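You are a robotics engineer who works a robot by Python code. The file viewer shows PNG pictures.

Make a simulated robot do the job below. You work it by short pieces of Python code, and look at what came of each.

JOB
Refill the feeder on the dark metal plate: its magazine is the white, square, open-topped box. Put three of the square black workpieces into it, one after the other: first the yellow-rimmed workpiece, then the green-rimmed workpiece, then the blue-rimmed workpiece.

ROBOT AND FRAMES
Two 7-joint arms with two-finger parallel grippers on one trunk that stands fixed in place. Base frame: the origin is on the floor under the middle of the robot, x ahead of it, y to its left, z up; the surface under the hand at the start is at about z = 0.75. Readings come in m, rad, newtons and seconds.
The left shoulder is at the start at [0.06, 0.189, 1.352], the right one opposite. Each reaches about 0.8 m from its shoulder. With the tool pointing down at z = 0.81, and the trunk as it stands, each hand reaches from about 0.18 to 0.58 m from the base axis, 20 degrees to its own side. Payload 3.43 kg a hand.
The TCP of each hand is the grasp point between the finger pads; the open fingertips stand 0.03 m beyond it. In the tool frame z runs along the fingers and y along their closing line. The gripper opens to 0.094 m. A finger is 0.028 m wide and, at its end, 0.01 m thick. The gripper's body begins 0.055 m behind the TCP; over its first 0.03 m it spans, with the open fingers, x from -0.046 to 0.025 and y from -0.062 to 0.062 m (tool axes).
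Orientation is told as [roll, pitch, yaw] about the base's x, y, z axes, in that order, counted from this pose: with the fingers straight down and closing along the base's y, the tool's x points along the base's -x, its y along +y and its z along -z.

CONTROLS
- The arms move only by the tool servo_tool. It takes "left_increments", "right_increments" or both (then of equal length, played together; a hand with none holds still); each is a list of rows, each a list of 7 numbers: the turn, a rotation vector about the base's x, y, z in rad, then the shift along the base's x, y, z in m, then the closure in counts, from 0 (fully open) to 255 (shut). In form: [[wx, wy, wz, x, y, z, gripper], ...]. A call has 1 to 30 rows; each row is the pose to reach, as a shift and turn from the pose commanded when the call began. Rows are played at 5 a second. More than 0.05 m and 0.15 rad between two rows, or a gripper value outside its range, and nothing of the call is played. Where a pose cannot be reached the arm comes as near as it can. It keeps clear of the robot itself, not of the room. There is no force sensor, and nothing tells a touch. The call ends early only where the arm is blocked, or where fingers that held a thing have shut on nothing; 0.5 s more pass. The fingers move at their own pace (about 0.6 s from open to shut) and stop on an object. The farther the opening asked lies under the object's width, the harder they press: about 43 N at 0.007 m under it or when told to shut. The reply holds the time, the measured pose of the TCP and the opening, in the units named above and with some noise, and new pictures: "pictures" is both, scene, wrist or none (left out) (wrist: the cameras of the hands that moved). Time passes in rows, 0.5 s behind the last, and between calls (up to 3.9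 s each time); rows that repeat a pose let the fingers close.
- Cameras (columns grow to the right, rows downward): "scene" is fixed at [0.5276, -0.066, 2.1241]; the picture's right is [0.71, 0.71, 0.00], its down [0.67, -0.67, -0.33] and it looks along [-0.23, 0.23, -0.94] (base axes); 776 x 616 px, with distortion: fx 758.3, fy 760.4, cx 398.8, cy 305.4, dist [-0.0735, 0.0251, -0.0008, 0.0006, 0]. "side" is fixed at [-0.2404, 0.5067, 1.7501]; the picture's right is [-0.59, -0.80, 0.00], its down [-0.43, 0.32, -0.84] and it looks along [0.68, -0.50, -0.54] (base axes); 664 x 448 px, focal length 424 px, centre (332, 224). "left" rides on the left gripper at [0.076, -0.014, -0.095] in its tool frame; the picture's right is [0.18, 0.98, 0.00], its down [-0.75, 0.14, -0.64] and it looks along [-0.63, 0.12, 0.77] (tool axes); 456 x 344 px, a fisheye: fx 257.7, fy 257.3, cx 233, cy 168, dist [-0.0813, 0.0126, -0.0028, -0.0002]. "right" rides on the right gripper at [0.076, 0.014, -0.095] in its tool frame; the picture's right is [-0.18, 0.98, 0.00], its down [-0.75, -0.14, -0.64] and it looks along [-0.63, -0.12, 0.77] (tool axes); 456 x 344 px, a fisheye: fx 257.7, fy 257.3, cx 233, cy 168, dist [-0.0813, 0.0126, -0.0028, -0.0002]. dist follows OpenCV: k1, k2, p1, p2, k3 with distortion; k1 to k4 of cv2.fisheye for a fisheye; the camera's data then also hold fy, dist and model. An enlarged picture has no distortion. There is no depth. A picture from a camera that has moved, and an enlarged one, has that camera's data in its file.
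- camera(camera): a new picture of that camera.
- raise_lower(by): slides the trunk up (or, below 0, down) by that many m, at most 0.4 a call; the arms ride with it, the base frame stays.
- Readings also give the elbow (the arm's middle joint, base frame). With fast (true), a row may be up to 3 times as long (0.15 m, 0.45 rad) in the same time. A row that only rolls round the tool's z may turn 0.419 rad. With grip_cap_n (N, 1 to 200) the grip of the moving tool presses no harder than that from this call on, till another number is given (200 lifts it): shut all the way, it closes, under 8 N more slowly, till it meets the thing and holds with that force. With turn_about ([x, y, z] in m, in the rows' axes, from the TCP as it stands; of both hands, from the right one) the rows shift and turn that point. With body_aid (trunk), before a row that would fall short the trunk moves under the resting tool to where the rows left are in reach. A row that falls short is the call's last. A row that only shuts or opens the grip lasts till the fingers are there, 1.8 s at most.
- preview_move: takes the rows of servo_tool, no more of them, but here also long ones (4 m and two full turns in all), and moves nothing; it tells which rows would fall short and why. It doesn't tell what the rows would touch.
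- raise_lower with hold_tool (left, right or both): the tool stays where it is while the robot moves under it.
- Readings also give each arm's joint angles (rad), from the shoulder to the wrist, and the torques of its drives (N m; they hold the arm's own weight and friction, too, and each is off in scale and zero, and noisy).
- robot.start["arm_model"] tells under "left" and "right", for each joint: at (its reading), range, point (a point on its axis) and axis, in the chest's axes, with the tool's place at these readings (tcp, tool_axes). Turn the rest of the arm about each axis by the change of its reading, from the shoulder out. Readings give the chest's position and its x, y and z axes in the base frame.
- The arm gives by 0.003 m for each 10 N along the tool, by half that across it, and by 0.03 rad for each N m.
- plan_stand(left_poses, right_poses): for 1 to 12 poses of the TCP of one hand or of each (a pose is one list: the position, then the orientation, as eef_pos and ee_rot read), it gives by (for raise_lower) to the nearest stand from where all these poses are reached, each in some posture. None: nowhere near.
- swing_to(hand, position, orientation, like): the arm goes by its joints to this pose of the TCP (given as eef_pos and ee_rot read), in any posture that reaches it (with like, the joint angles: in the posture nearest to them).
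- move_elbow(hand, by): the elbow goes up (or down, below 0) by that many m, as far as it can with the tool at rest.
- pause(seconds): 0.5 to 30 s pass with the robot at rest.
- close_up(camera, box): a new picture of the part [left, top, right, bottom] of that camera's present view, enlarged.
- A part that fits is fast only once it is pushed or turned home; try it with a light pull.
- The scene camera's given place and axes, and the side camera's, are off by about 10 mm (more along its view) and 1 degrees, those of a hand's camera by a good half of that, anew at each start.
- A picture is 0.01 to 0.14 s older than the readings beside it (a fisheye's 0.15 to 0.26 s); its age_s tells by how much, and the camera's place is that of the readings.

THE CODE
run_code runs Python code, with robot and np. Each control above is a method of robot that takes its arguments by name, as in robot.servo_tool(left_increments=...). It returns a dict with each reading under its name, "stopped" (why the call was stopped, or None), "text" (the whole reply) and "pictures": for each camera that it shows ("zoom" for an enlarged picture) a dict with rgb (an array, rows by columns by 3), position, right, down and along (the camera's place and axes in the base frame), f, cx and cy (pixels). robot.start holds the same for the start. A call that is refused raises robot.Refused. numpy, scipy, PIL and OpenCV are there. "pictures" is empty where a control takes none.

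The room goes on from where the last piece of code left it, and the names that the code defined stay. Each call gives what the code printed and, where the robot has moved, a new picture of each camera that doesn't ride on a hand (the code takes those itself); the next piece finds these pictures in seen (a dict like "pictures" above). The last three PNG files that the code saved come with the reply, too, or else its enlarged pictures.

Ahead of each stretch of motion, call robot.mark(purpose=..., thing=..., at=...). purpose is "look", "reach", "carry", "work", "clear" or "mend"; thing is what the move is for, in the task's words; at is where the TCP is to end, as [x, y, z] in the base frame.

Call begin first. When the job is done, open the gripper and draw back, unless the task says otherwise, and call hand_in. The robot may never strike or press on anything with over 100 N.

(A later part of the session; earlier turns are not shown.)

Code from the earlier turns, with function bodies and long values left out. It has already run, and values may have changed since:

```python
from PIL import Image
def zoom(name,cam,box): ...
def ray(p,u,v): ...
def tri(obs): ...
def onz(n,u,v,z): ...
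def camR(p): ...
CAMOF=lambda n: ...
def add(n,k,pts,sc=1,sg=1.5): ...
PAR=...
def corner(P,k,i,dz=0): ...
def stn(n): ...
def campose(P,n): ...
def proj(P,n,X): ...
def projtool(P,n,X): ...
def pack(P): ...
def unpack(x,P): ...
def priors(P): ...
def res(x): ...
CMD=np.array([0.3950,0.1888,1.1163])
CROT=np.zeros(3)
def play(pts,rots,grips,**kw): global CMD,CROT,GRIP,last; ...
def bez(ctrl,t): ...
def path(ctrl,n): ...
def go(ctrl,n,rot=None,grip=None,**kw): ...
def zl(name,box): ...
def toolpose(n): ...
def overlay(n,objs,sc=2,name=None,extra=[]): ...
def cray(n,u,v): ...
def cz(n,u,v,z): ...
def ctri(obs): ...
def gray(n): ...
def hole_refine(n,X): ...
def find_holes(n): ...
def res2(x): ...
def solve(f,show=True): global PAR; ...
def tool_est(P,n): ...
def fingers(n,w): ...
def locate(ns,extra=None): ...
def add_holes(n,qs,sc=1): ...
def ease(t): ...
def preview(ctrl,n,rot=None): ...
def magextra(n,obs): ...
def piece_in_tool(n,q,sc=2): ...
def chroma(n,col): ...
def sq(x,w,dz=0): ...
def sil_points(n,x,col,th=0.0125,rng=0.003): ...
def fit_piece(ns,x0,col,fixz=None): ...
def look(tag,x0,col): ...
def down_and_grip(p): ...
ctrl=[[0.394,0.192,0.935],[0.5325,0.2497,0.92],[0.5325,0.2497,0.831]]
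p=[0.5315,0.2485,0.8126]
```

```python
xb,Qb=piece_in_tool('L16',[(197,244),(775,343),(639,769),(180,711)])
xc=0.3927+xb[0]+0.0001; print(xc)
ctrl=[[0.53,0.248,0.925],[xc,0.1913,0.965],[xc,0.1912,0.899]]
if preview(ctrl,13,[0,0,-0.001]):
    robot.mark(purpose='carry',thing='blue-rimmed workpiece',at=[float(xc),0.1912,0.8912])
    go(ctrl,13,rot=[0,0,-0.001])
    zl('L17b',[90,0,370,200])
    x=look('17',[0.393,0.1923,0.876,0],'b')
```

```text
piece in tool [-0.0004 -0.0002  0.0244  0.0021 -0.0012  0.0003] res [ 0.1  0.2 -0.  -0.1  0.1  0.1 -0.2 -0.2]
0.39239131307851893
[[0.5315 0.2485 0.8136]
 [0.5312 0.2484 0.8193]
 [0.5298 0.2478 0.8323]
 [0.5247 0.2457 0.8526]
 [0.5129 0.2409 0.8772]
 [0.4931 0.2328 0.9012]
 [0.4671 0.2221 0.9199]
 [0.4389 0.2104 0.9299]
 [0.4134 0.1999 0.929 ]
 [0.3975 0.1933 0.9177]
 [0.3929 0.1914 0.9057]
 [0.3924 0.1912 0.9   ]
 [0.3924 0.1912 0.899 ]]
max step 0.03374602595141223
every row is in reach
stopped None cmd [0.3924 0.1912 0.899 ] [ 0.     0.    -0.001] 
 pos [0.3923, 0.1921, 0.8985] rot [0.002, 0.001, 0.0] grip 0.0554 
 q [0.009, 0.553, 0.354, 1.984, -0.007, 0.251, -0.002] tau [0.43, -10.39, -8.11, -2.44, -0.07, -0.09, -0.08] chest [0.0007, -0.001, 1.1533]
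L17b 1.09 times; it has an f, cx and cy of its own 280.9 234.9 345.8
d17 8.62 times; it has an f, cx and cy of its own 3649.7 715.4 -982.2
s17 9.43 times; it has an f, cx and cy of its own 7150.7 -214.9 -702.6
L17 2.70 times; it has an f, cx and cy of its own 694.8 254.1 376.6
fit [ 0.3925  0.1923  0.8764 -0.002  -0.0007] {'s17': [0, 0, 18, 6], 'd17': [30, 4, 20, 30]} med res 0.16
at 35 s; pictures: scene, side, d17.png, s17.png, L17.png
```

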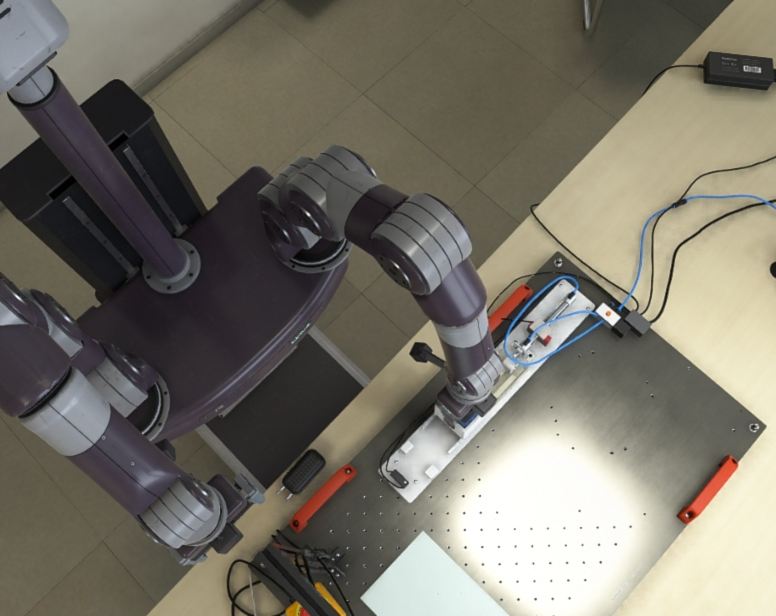

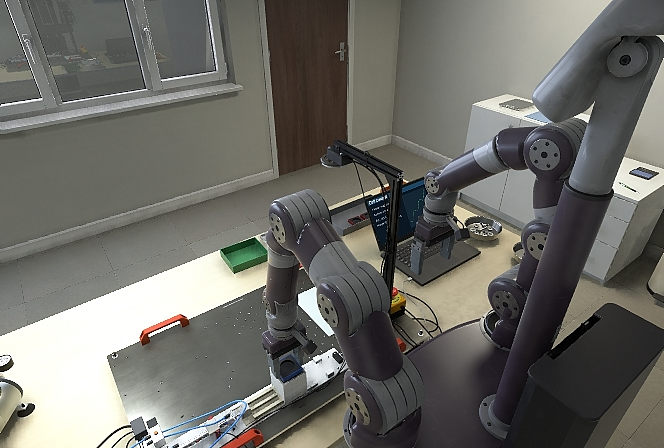

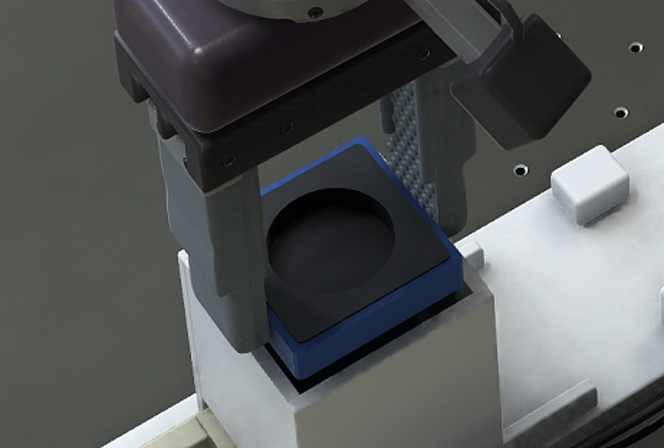

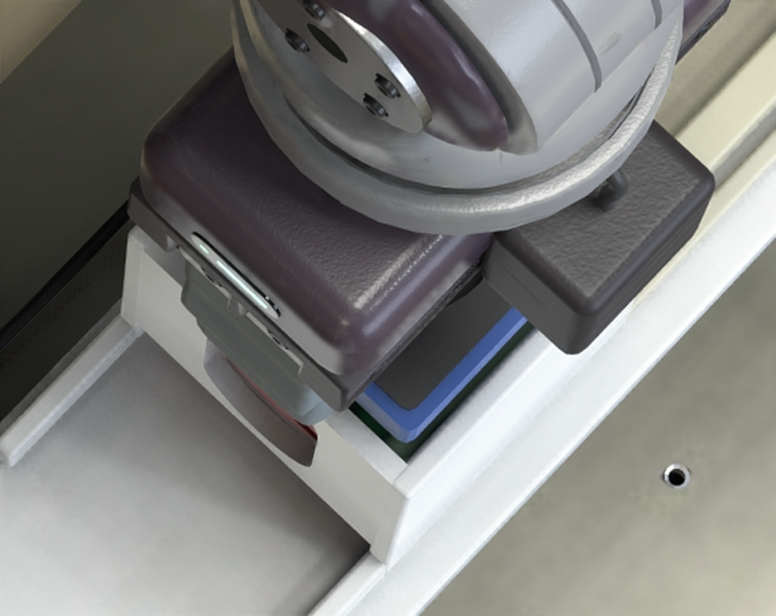

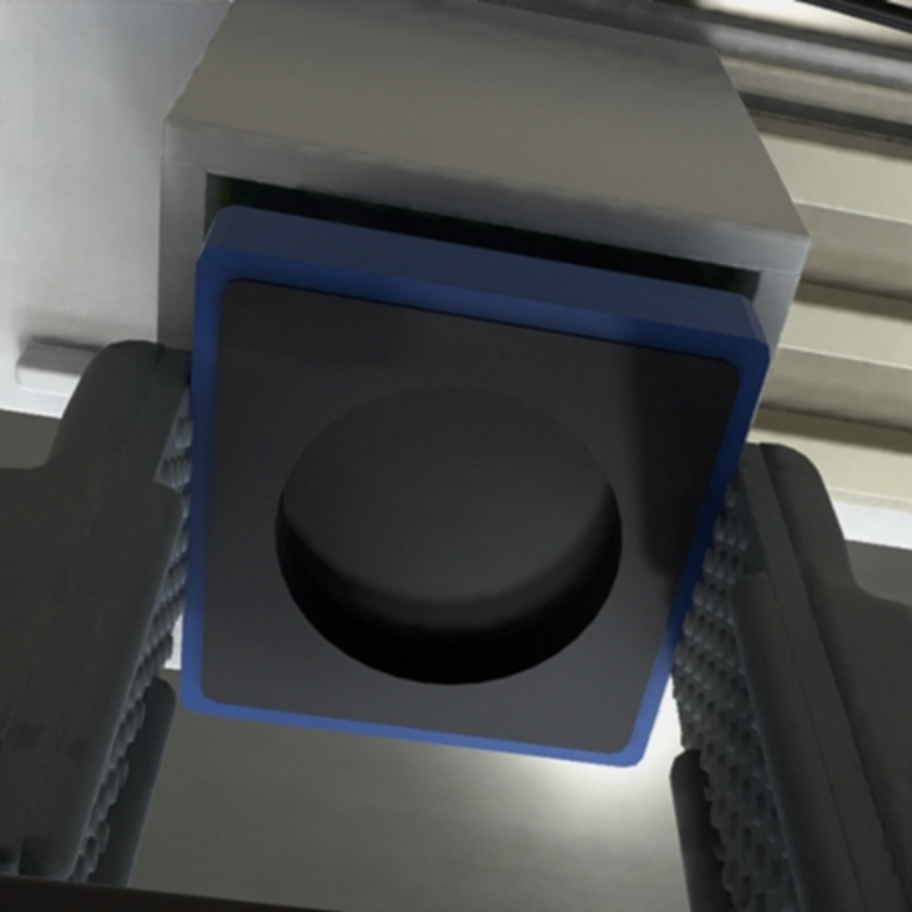

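```python
t,Rt=locate(['L17b'],magextra('L17',[('magi',0,(207,173)),('magi',1,(760,272)),('mag',0,(164,120)),('mag',1,(812,237))]))
Wb=t+(Qb+[0,0,0.013])@Rt.T; print(Wb,Wb.mean(0))
```

```text
holes {'L17b': 12} cost 3.4 tool [0.3924 0.1926 0.9015] [ 0.002   0.0021 -0.0012]
[[0.3649 0.1647 0.8641]
 [0.365  0.2203 0.8641]
 [0.4206 0.2202 0.864 ]
 [0.4205 0.1646 0.864 ]] [0.3928 0.1925 0.864 ]
at 35 s; pictures: none, as the robot has not moved
```

```python
p=np.array([0.3926,0.1909,0.8908])
robot.mark(purpose='carry',thing='blue-rimmed workpiece',at=p.tolist())
go([[0.3926,0.1909,0.8985],p],5)
look('18',[0.393,0.1923,0.869,0],'b')
```

```text
stopped None cmd [0.3926 0.1909 0.8908] [ 0.     0.    -0.001] 
 pos [0.3908, 0.1919, 0.8928] rot [0.0, -0.001, 0.0] grip 0.0554 
 q [0.007, 0.569, 0.361, 1.976, 0.002, 0.236, -0.009] tau [-0.86, -9.18, -6.96, -1.98, 0.12, -0.15, -0.15] chest [0.001, 0.0003, 1.1529]
d18 8.62 times; it has an f, cx and cy of its own 3649.7 715.4 -982.2
s18 9.43 times; it has an f, cx and cy of its own 7150.7 -214.9 -702.6
L18 2.70 times; it has an f, cx and cy of its own 694.8 254.1 376.6
fit [ 0.3929  0.1915  0.8703 -0.0005 -0.0014] {'s18': [0, 0, 18, 6], 'd18': [30, 7, 20, 30]} med res 0.31
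at 36 s; pictures: scene, side, d18.png, s18.png, L18.png
```

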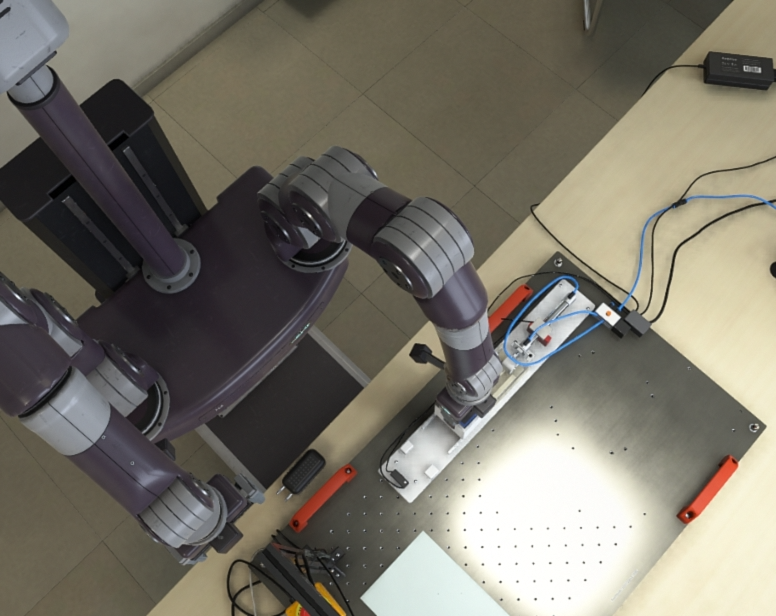

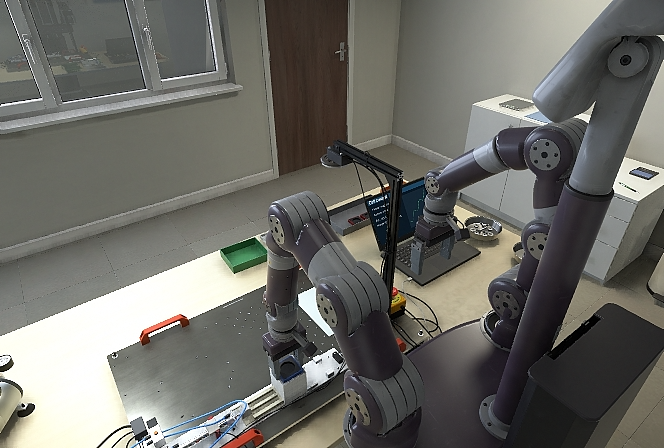

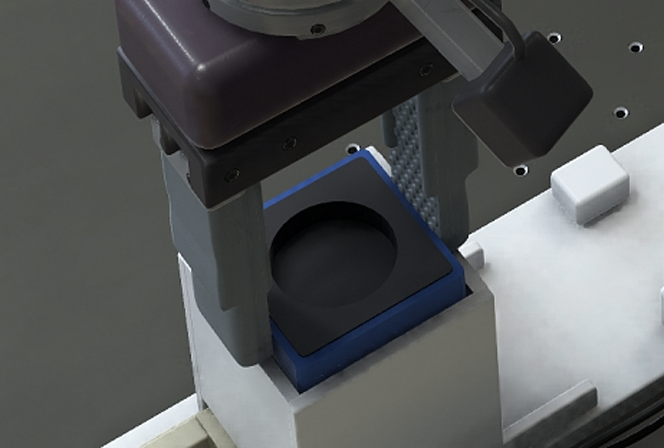

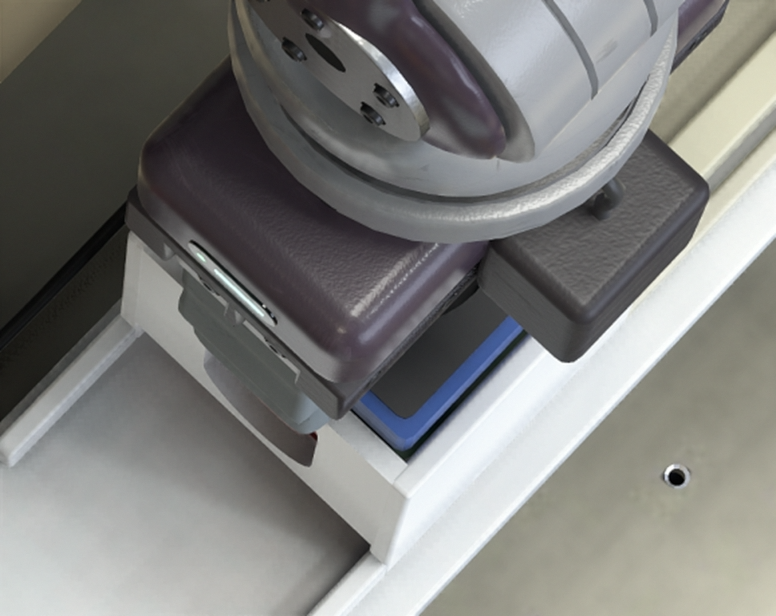

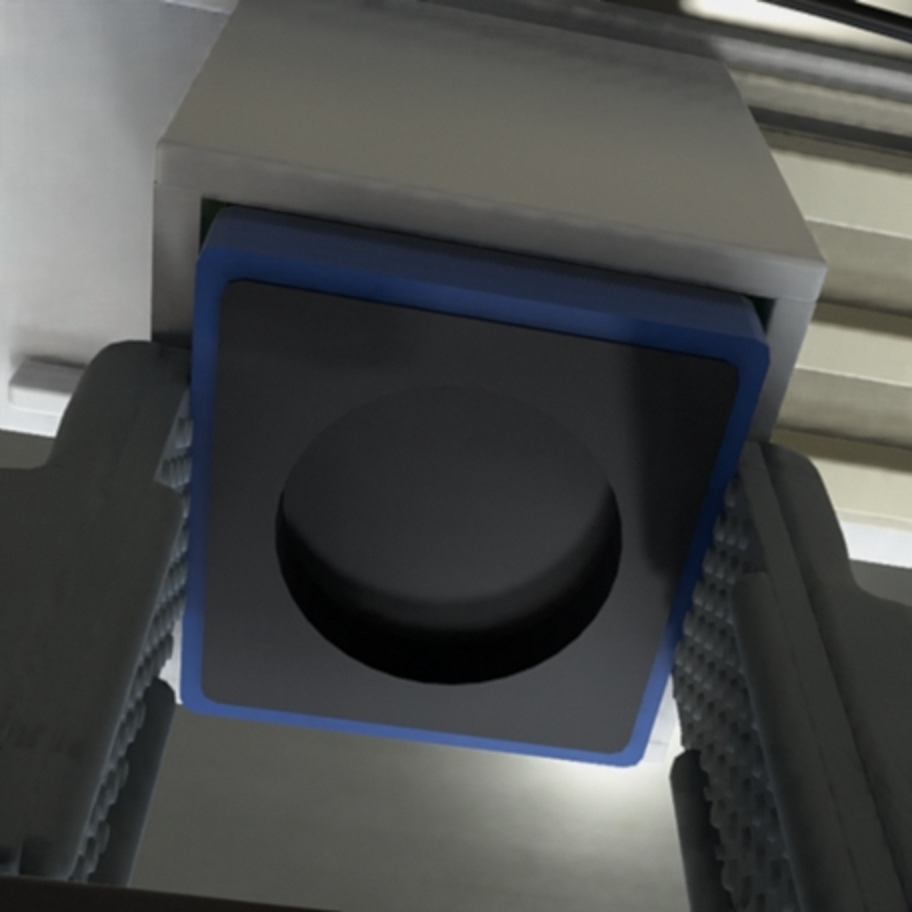

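```python
end=np.array([0.3926,0.1909,1.03])
robot.mark(purpose='clear',thing='blue-rimmed workpiece',at=end.tolist())
pts=path([end],8)
play([CMD]+pts,[CROT]*9,[40]+list(np.linspace(35,0,8)))
zl('L19',[175,10,285,110]); zoom('d19','side',[260,345,315,400]); zoom('s19','scene',[425,372,500,445])
```

```text
stopped None cmd [0.3926 0.1909 1.03  ] [ 0.     0.    -0.001] 
 pos [0.3904, 0.1919, 1.0301] rot [-0.002, -0.007, 0.0] grip 0.0939 
 q [0.009, 0.253, 0.197, 2.058, 0.002, 0.627, -0.01] tau [0.62, -8.58, -8.35, -4.13, -0.03, 0.07, -0.15] chest [0.0012, 0.0002, 1.1528]
L19 3.37 times; it has an f, cx and cy of its own 867.2 240.9 655.4
d19 8.15 times; it has an f, cx and cy of its own 3450.6 694.5 -985.6
s19 8.40 times; it has an f, cx and cy of its own 6369.1 -149.0 -558.5
at 39 s; pictures: scene, side, L19.png, d19.png, s19.png
```

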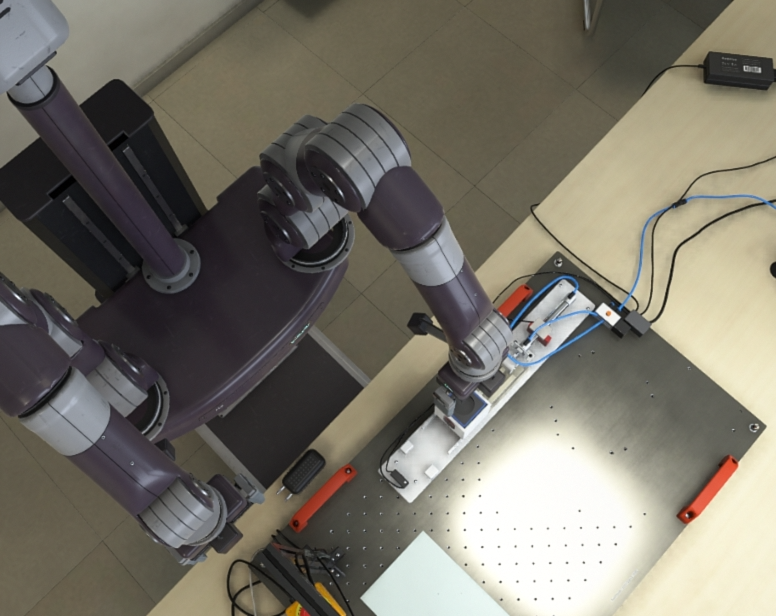

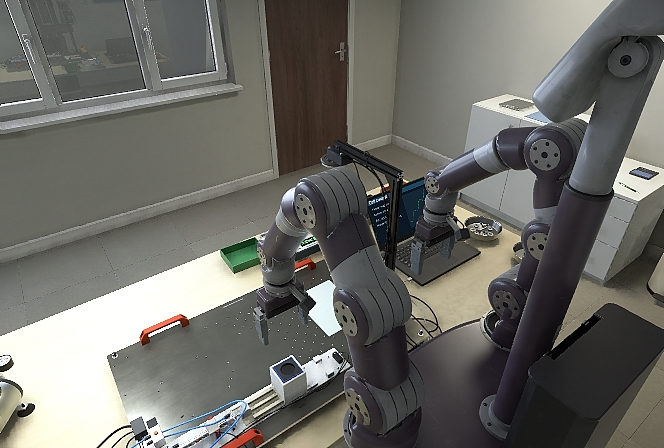

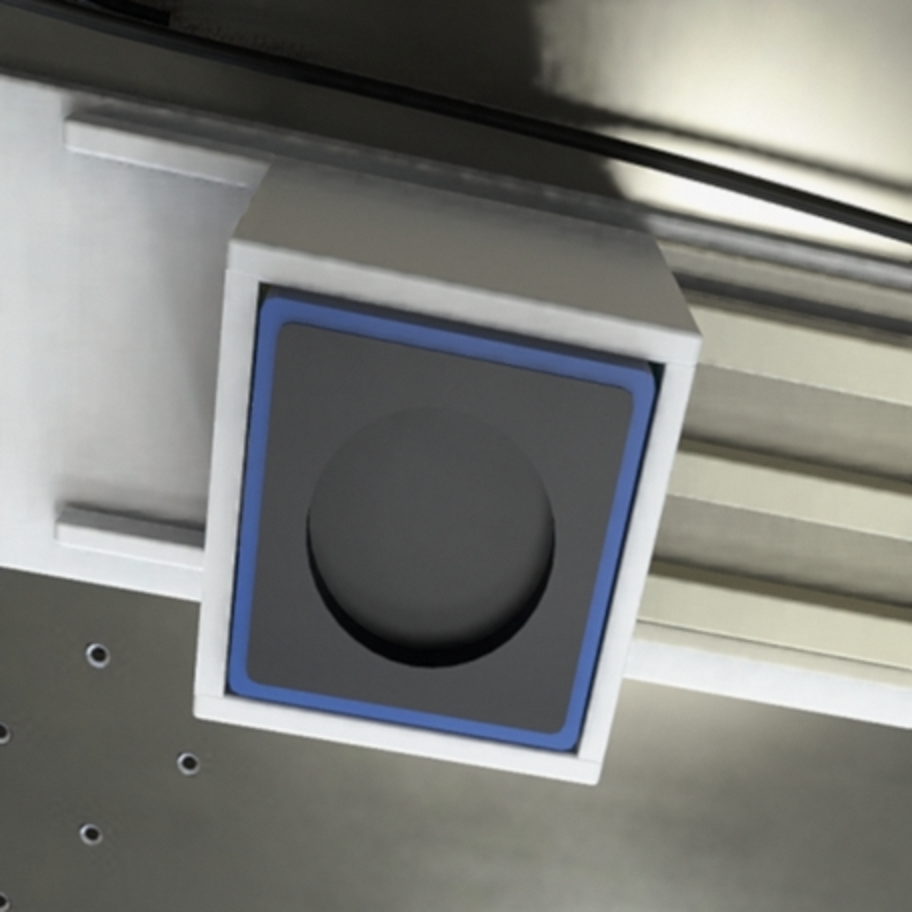

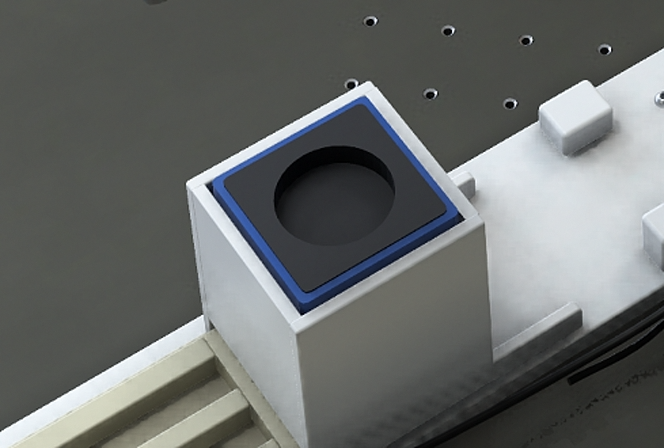

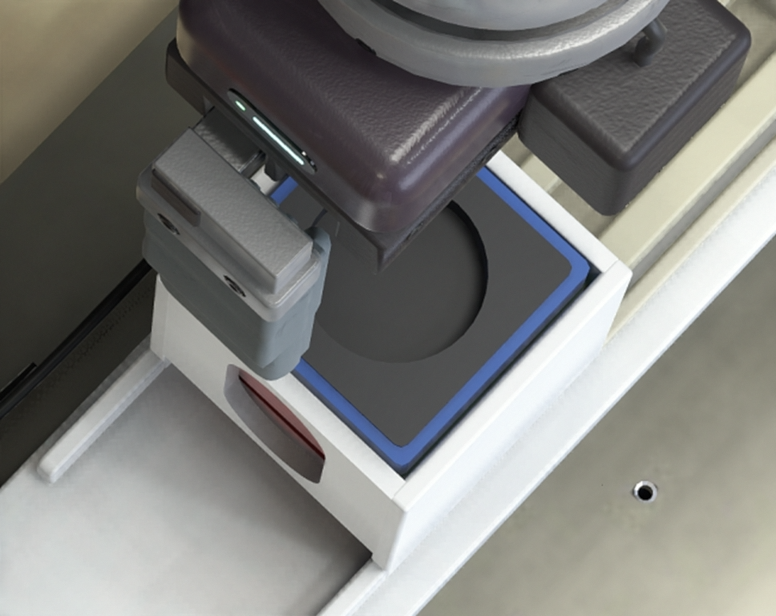

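```python
t,Rt=locate(['L19'],magextra('L19',[('magi',0,(259,282)),('magi',1,(666,364)),('magi',2,(578,754)),('magi',3,(224,694)),('mag',0,(229,238)),('mag',1,(704,336)),('mag',2,(597,785)),('mag',3,(193,717))]))
for a,b in zip([(264,292),(658,371),(574,752),(228,693)],[(460,214),(307,303),(210,181),(365,94)]):
    print(ctri([('L19',a[0]/2,a[1]/2),('d19',*b)]))
p=zoom('R19','right',[400,55,456,120]); Image.fromarray(p['rgb']).resize((912,912),Image.BICUBIC).save('R19.png')
```

```text
holes {'L19': 3} cost 7.6 tool [0.3908 0.1913 1.0308] [-0.0006 -0.0101 -0.0001]
(array([0.3644, 0.1643, 0.8637]), [0.1, 0.1])
(array([0.3637, 0.2191, 0.8658]), [0.4, 0.4])
(array([0.4204, 0.2197, 0.8638]), [0.1, 0.1])
(array([0.4204, 0.1641, 0.864 ]), [0.1, 0.1])
R19 2.34 times; it has an f, cx and cy of its own 602.3 -488.2 537.7
at 39 s; pictures: R19.png
```

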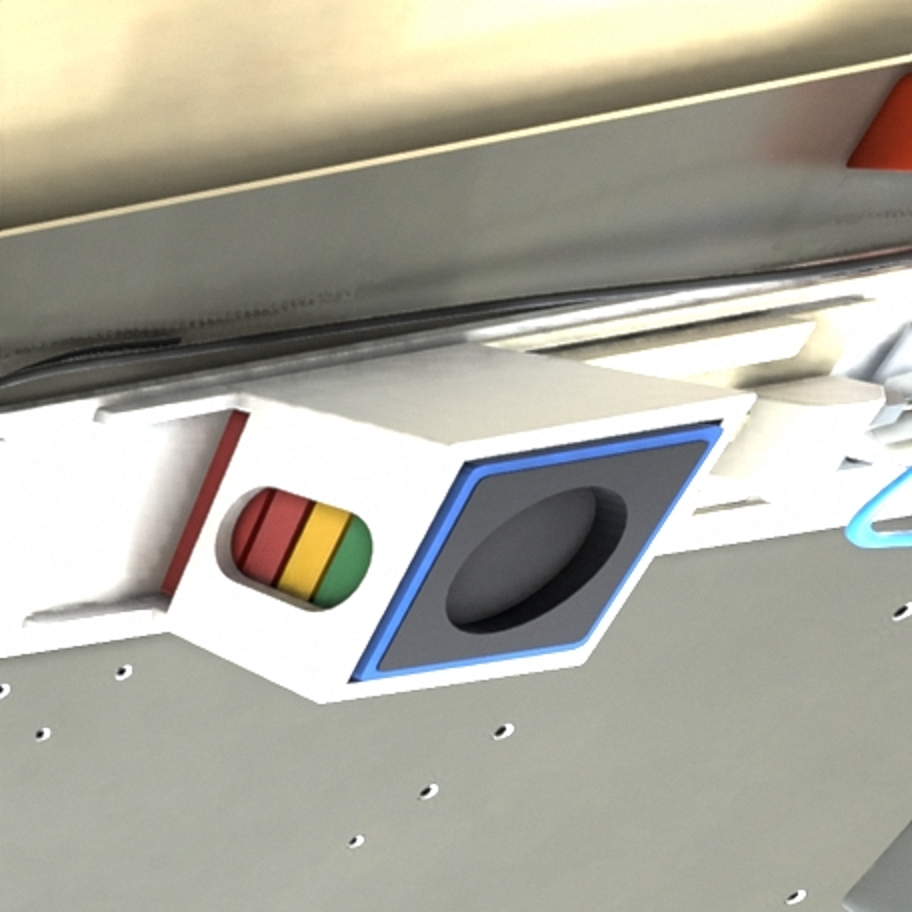

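Request:
hand_in()

```text
Handed in.
```

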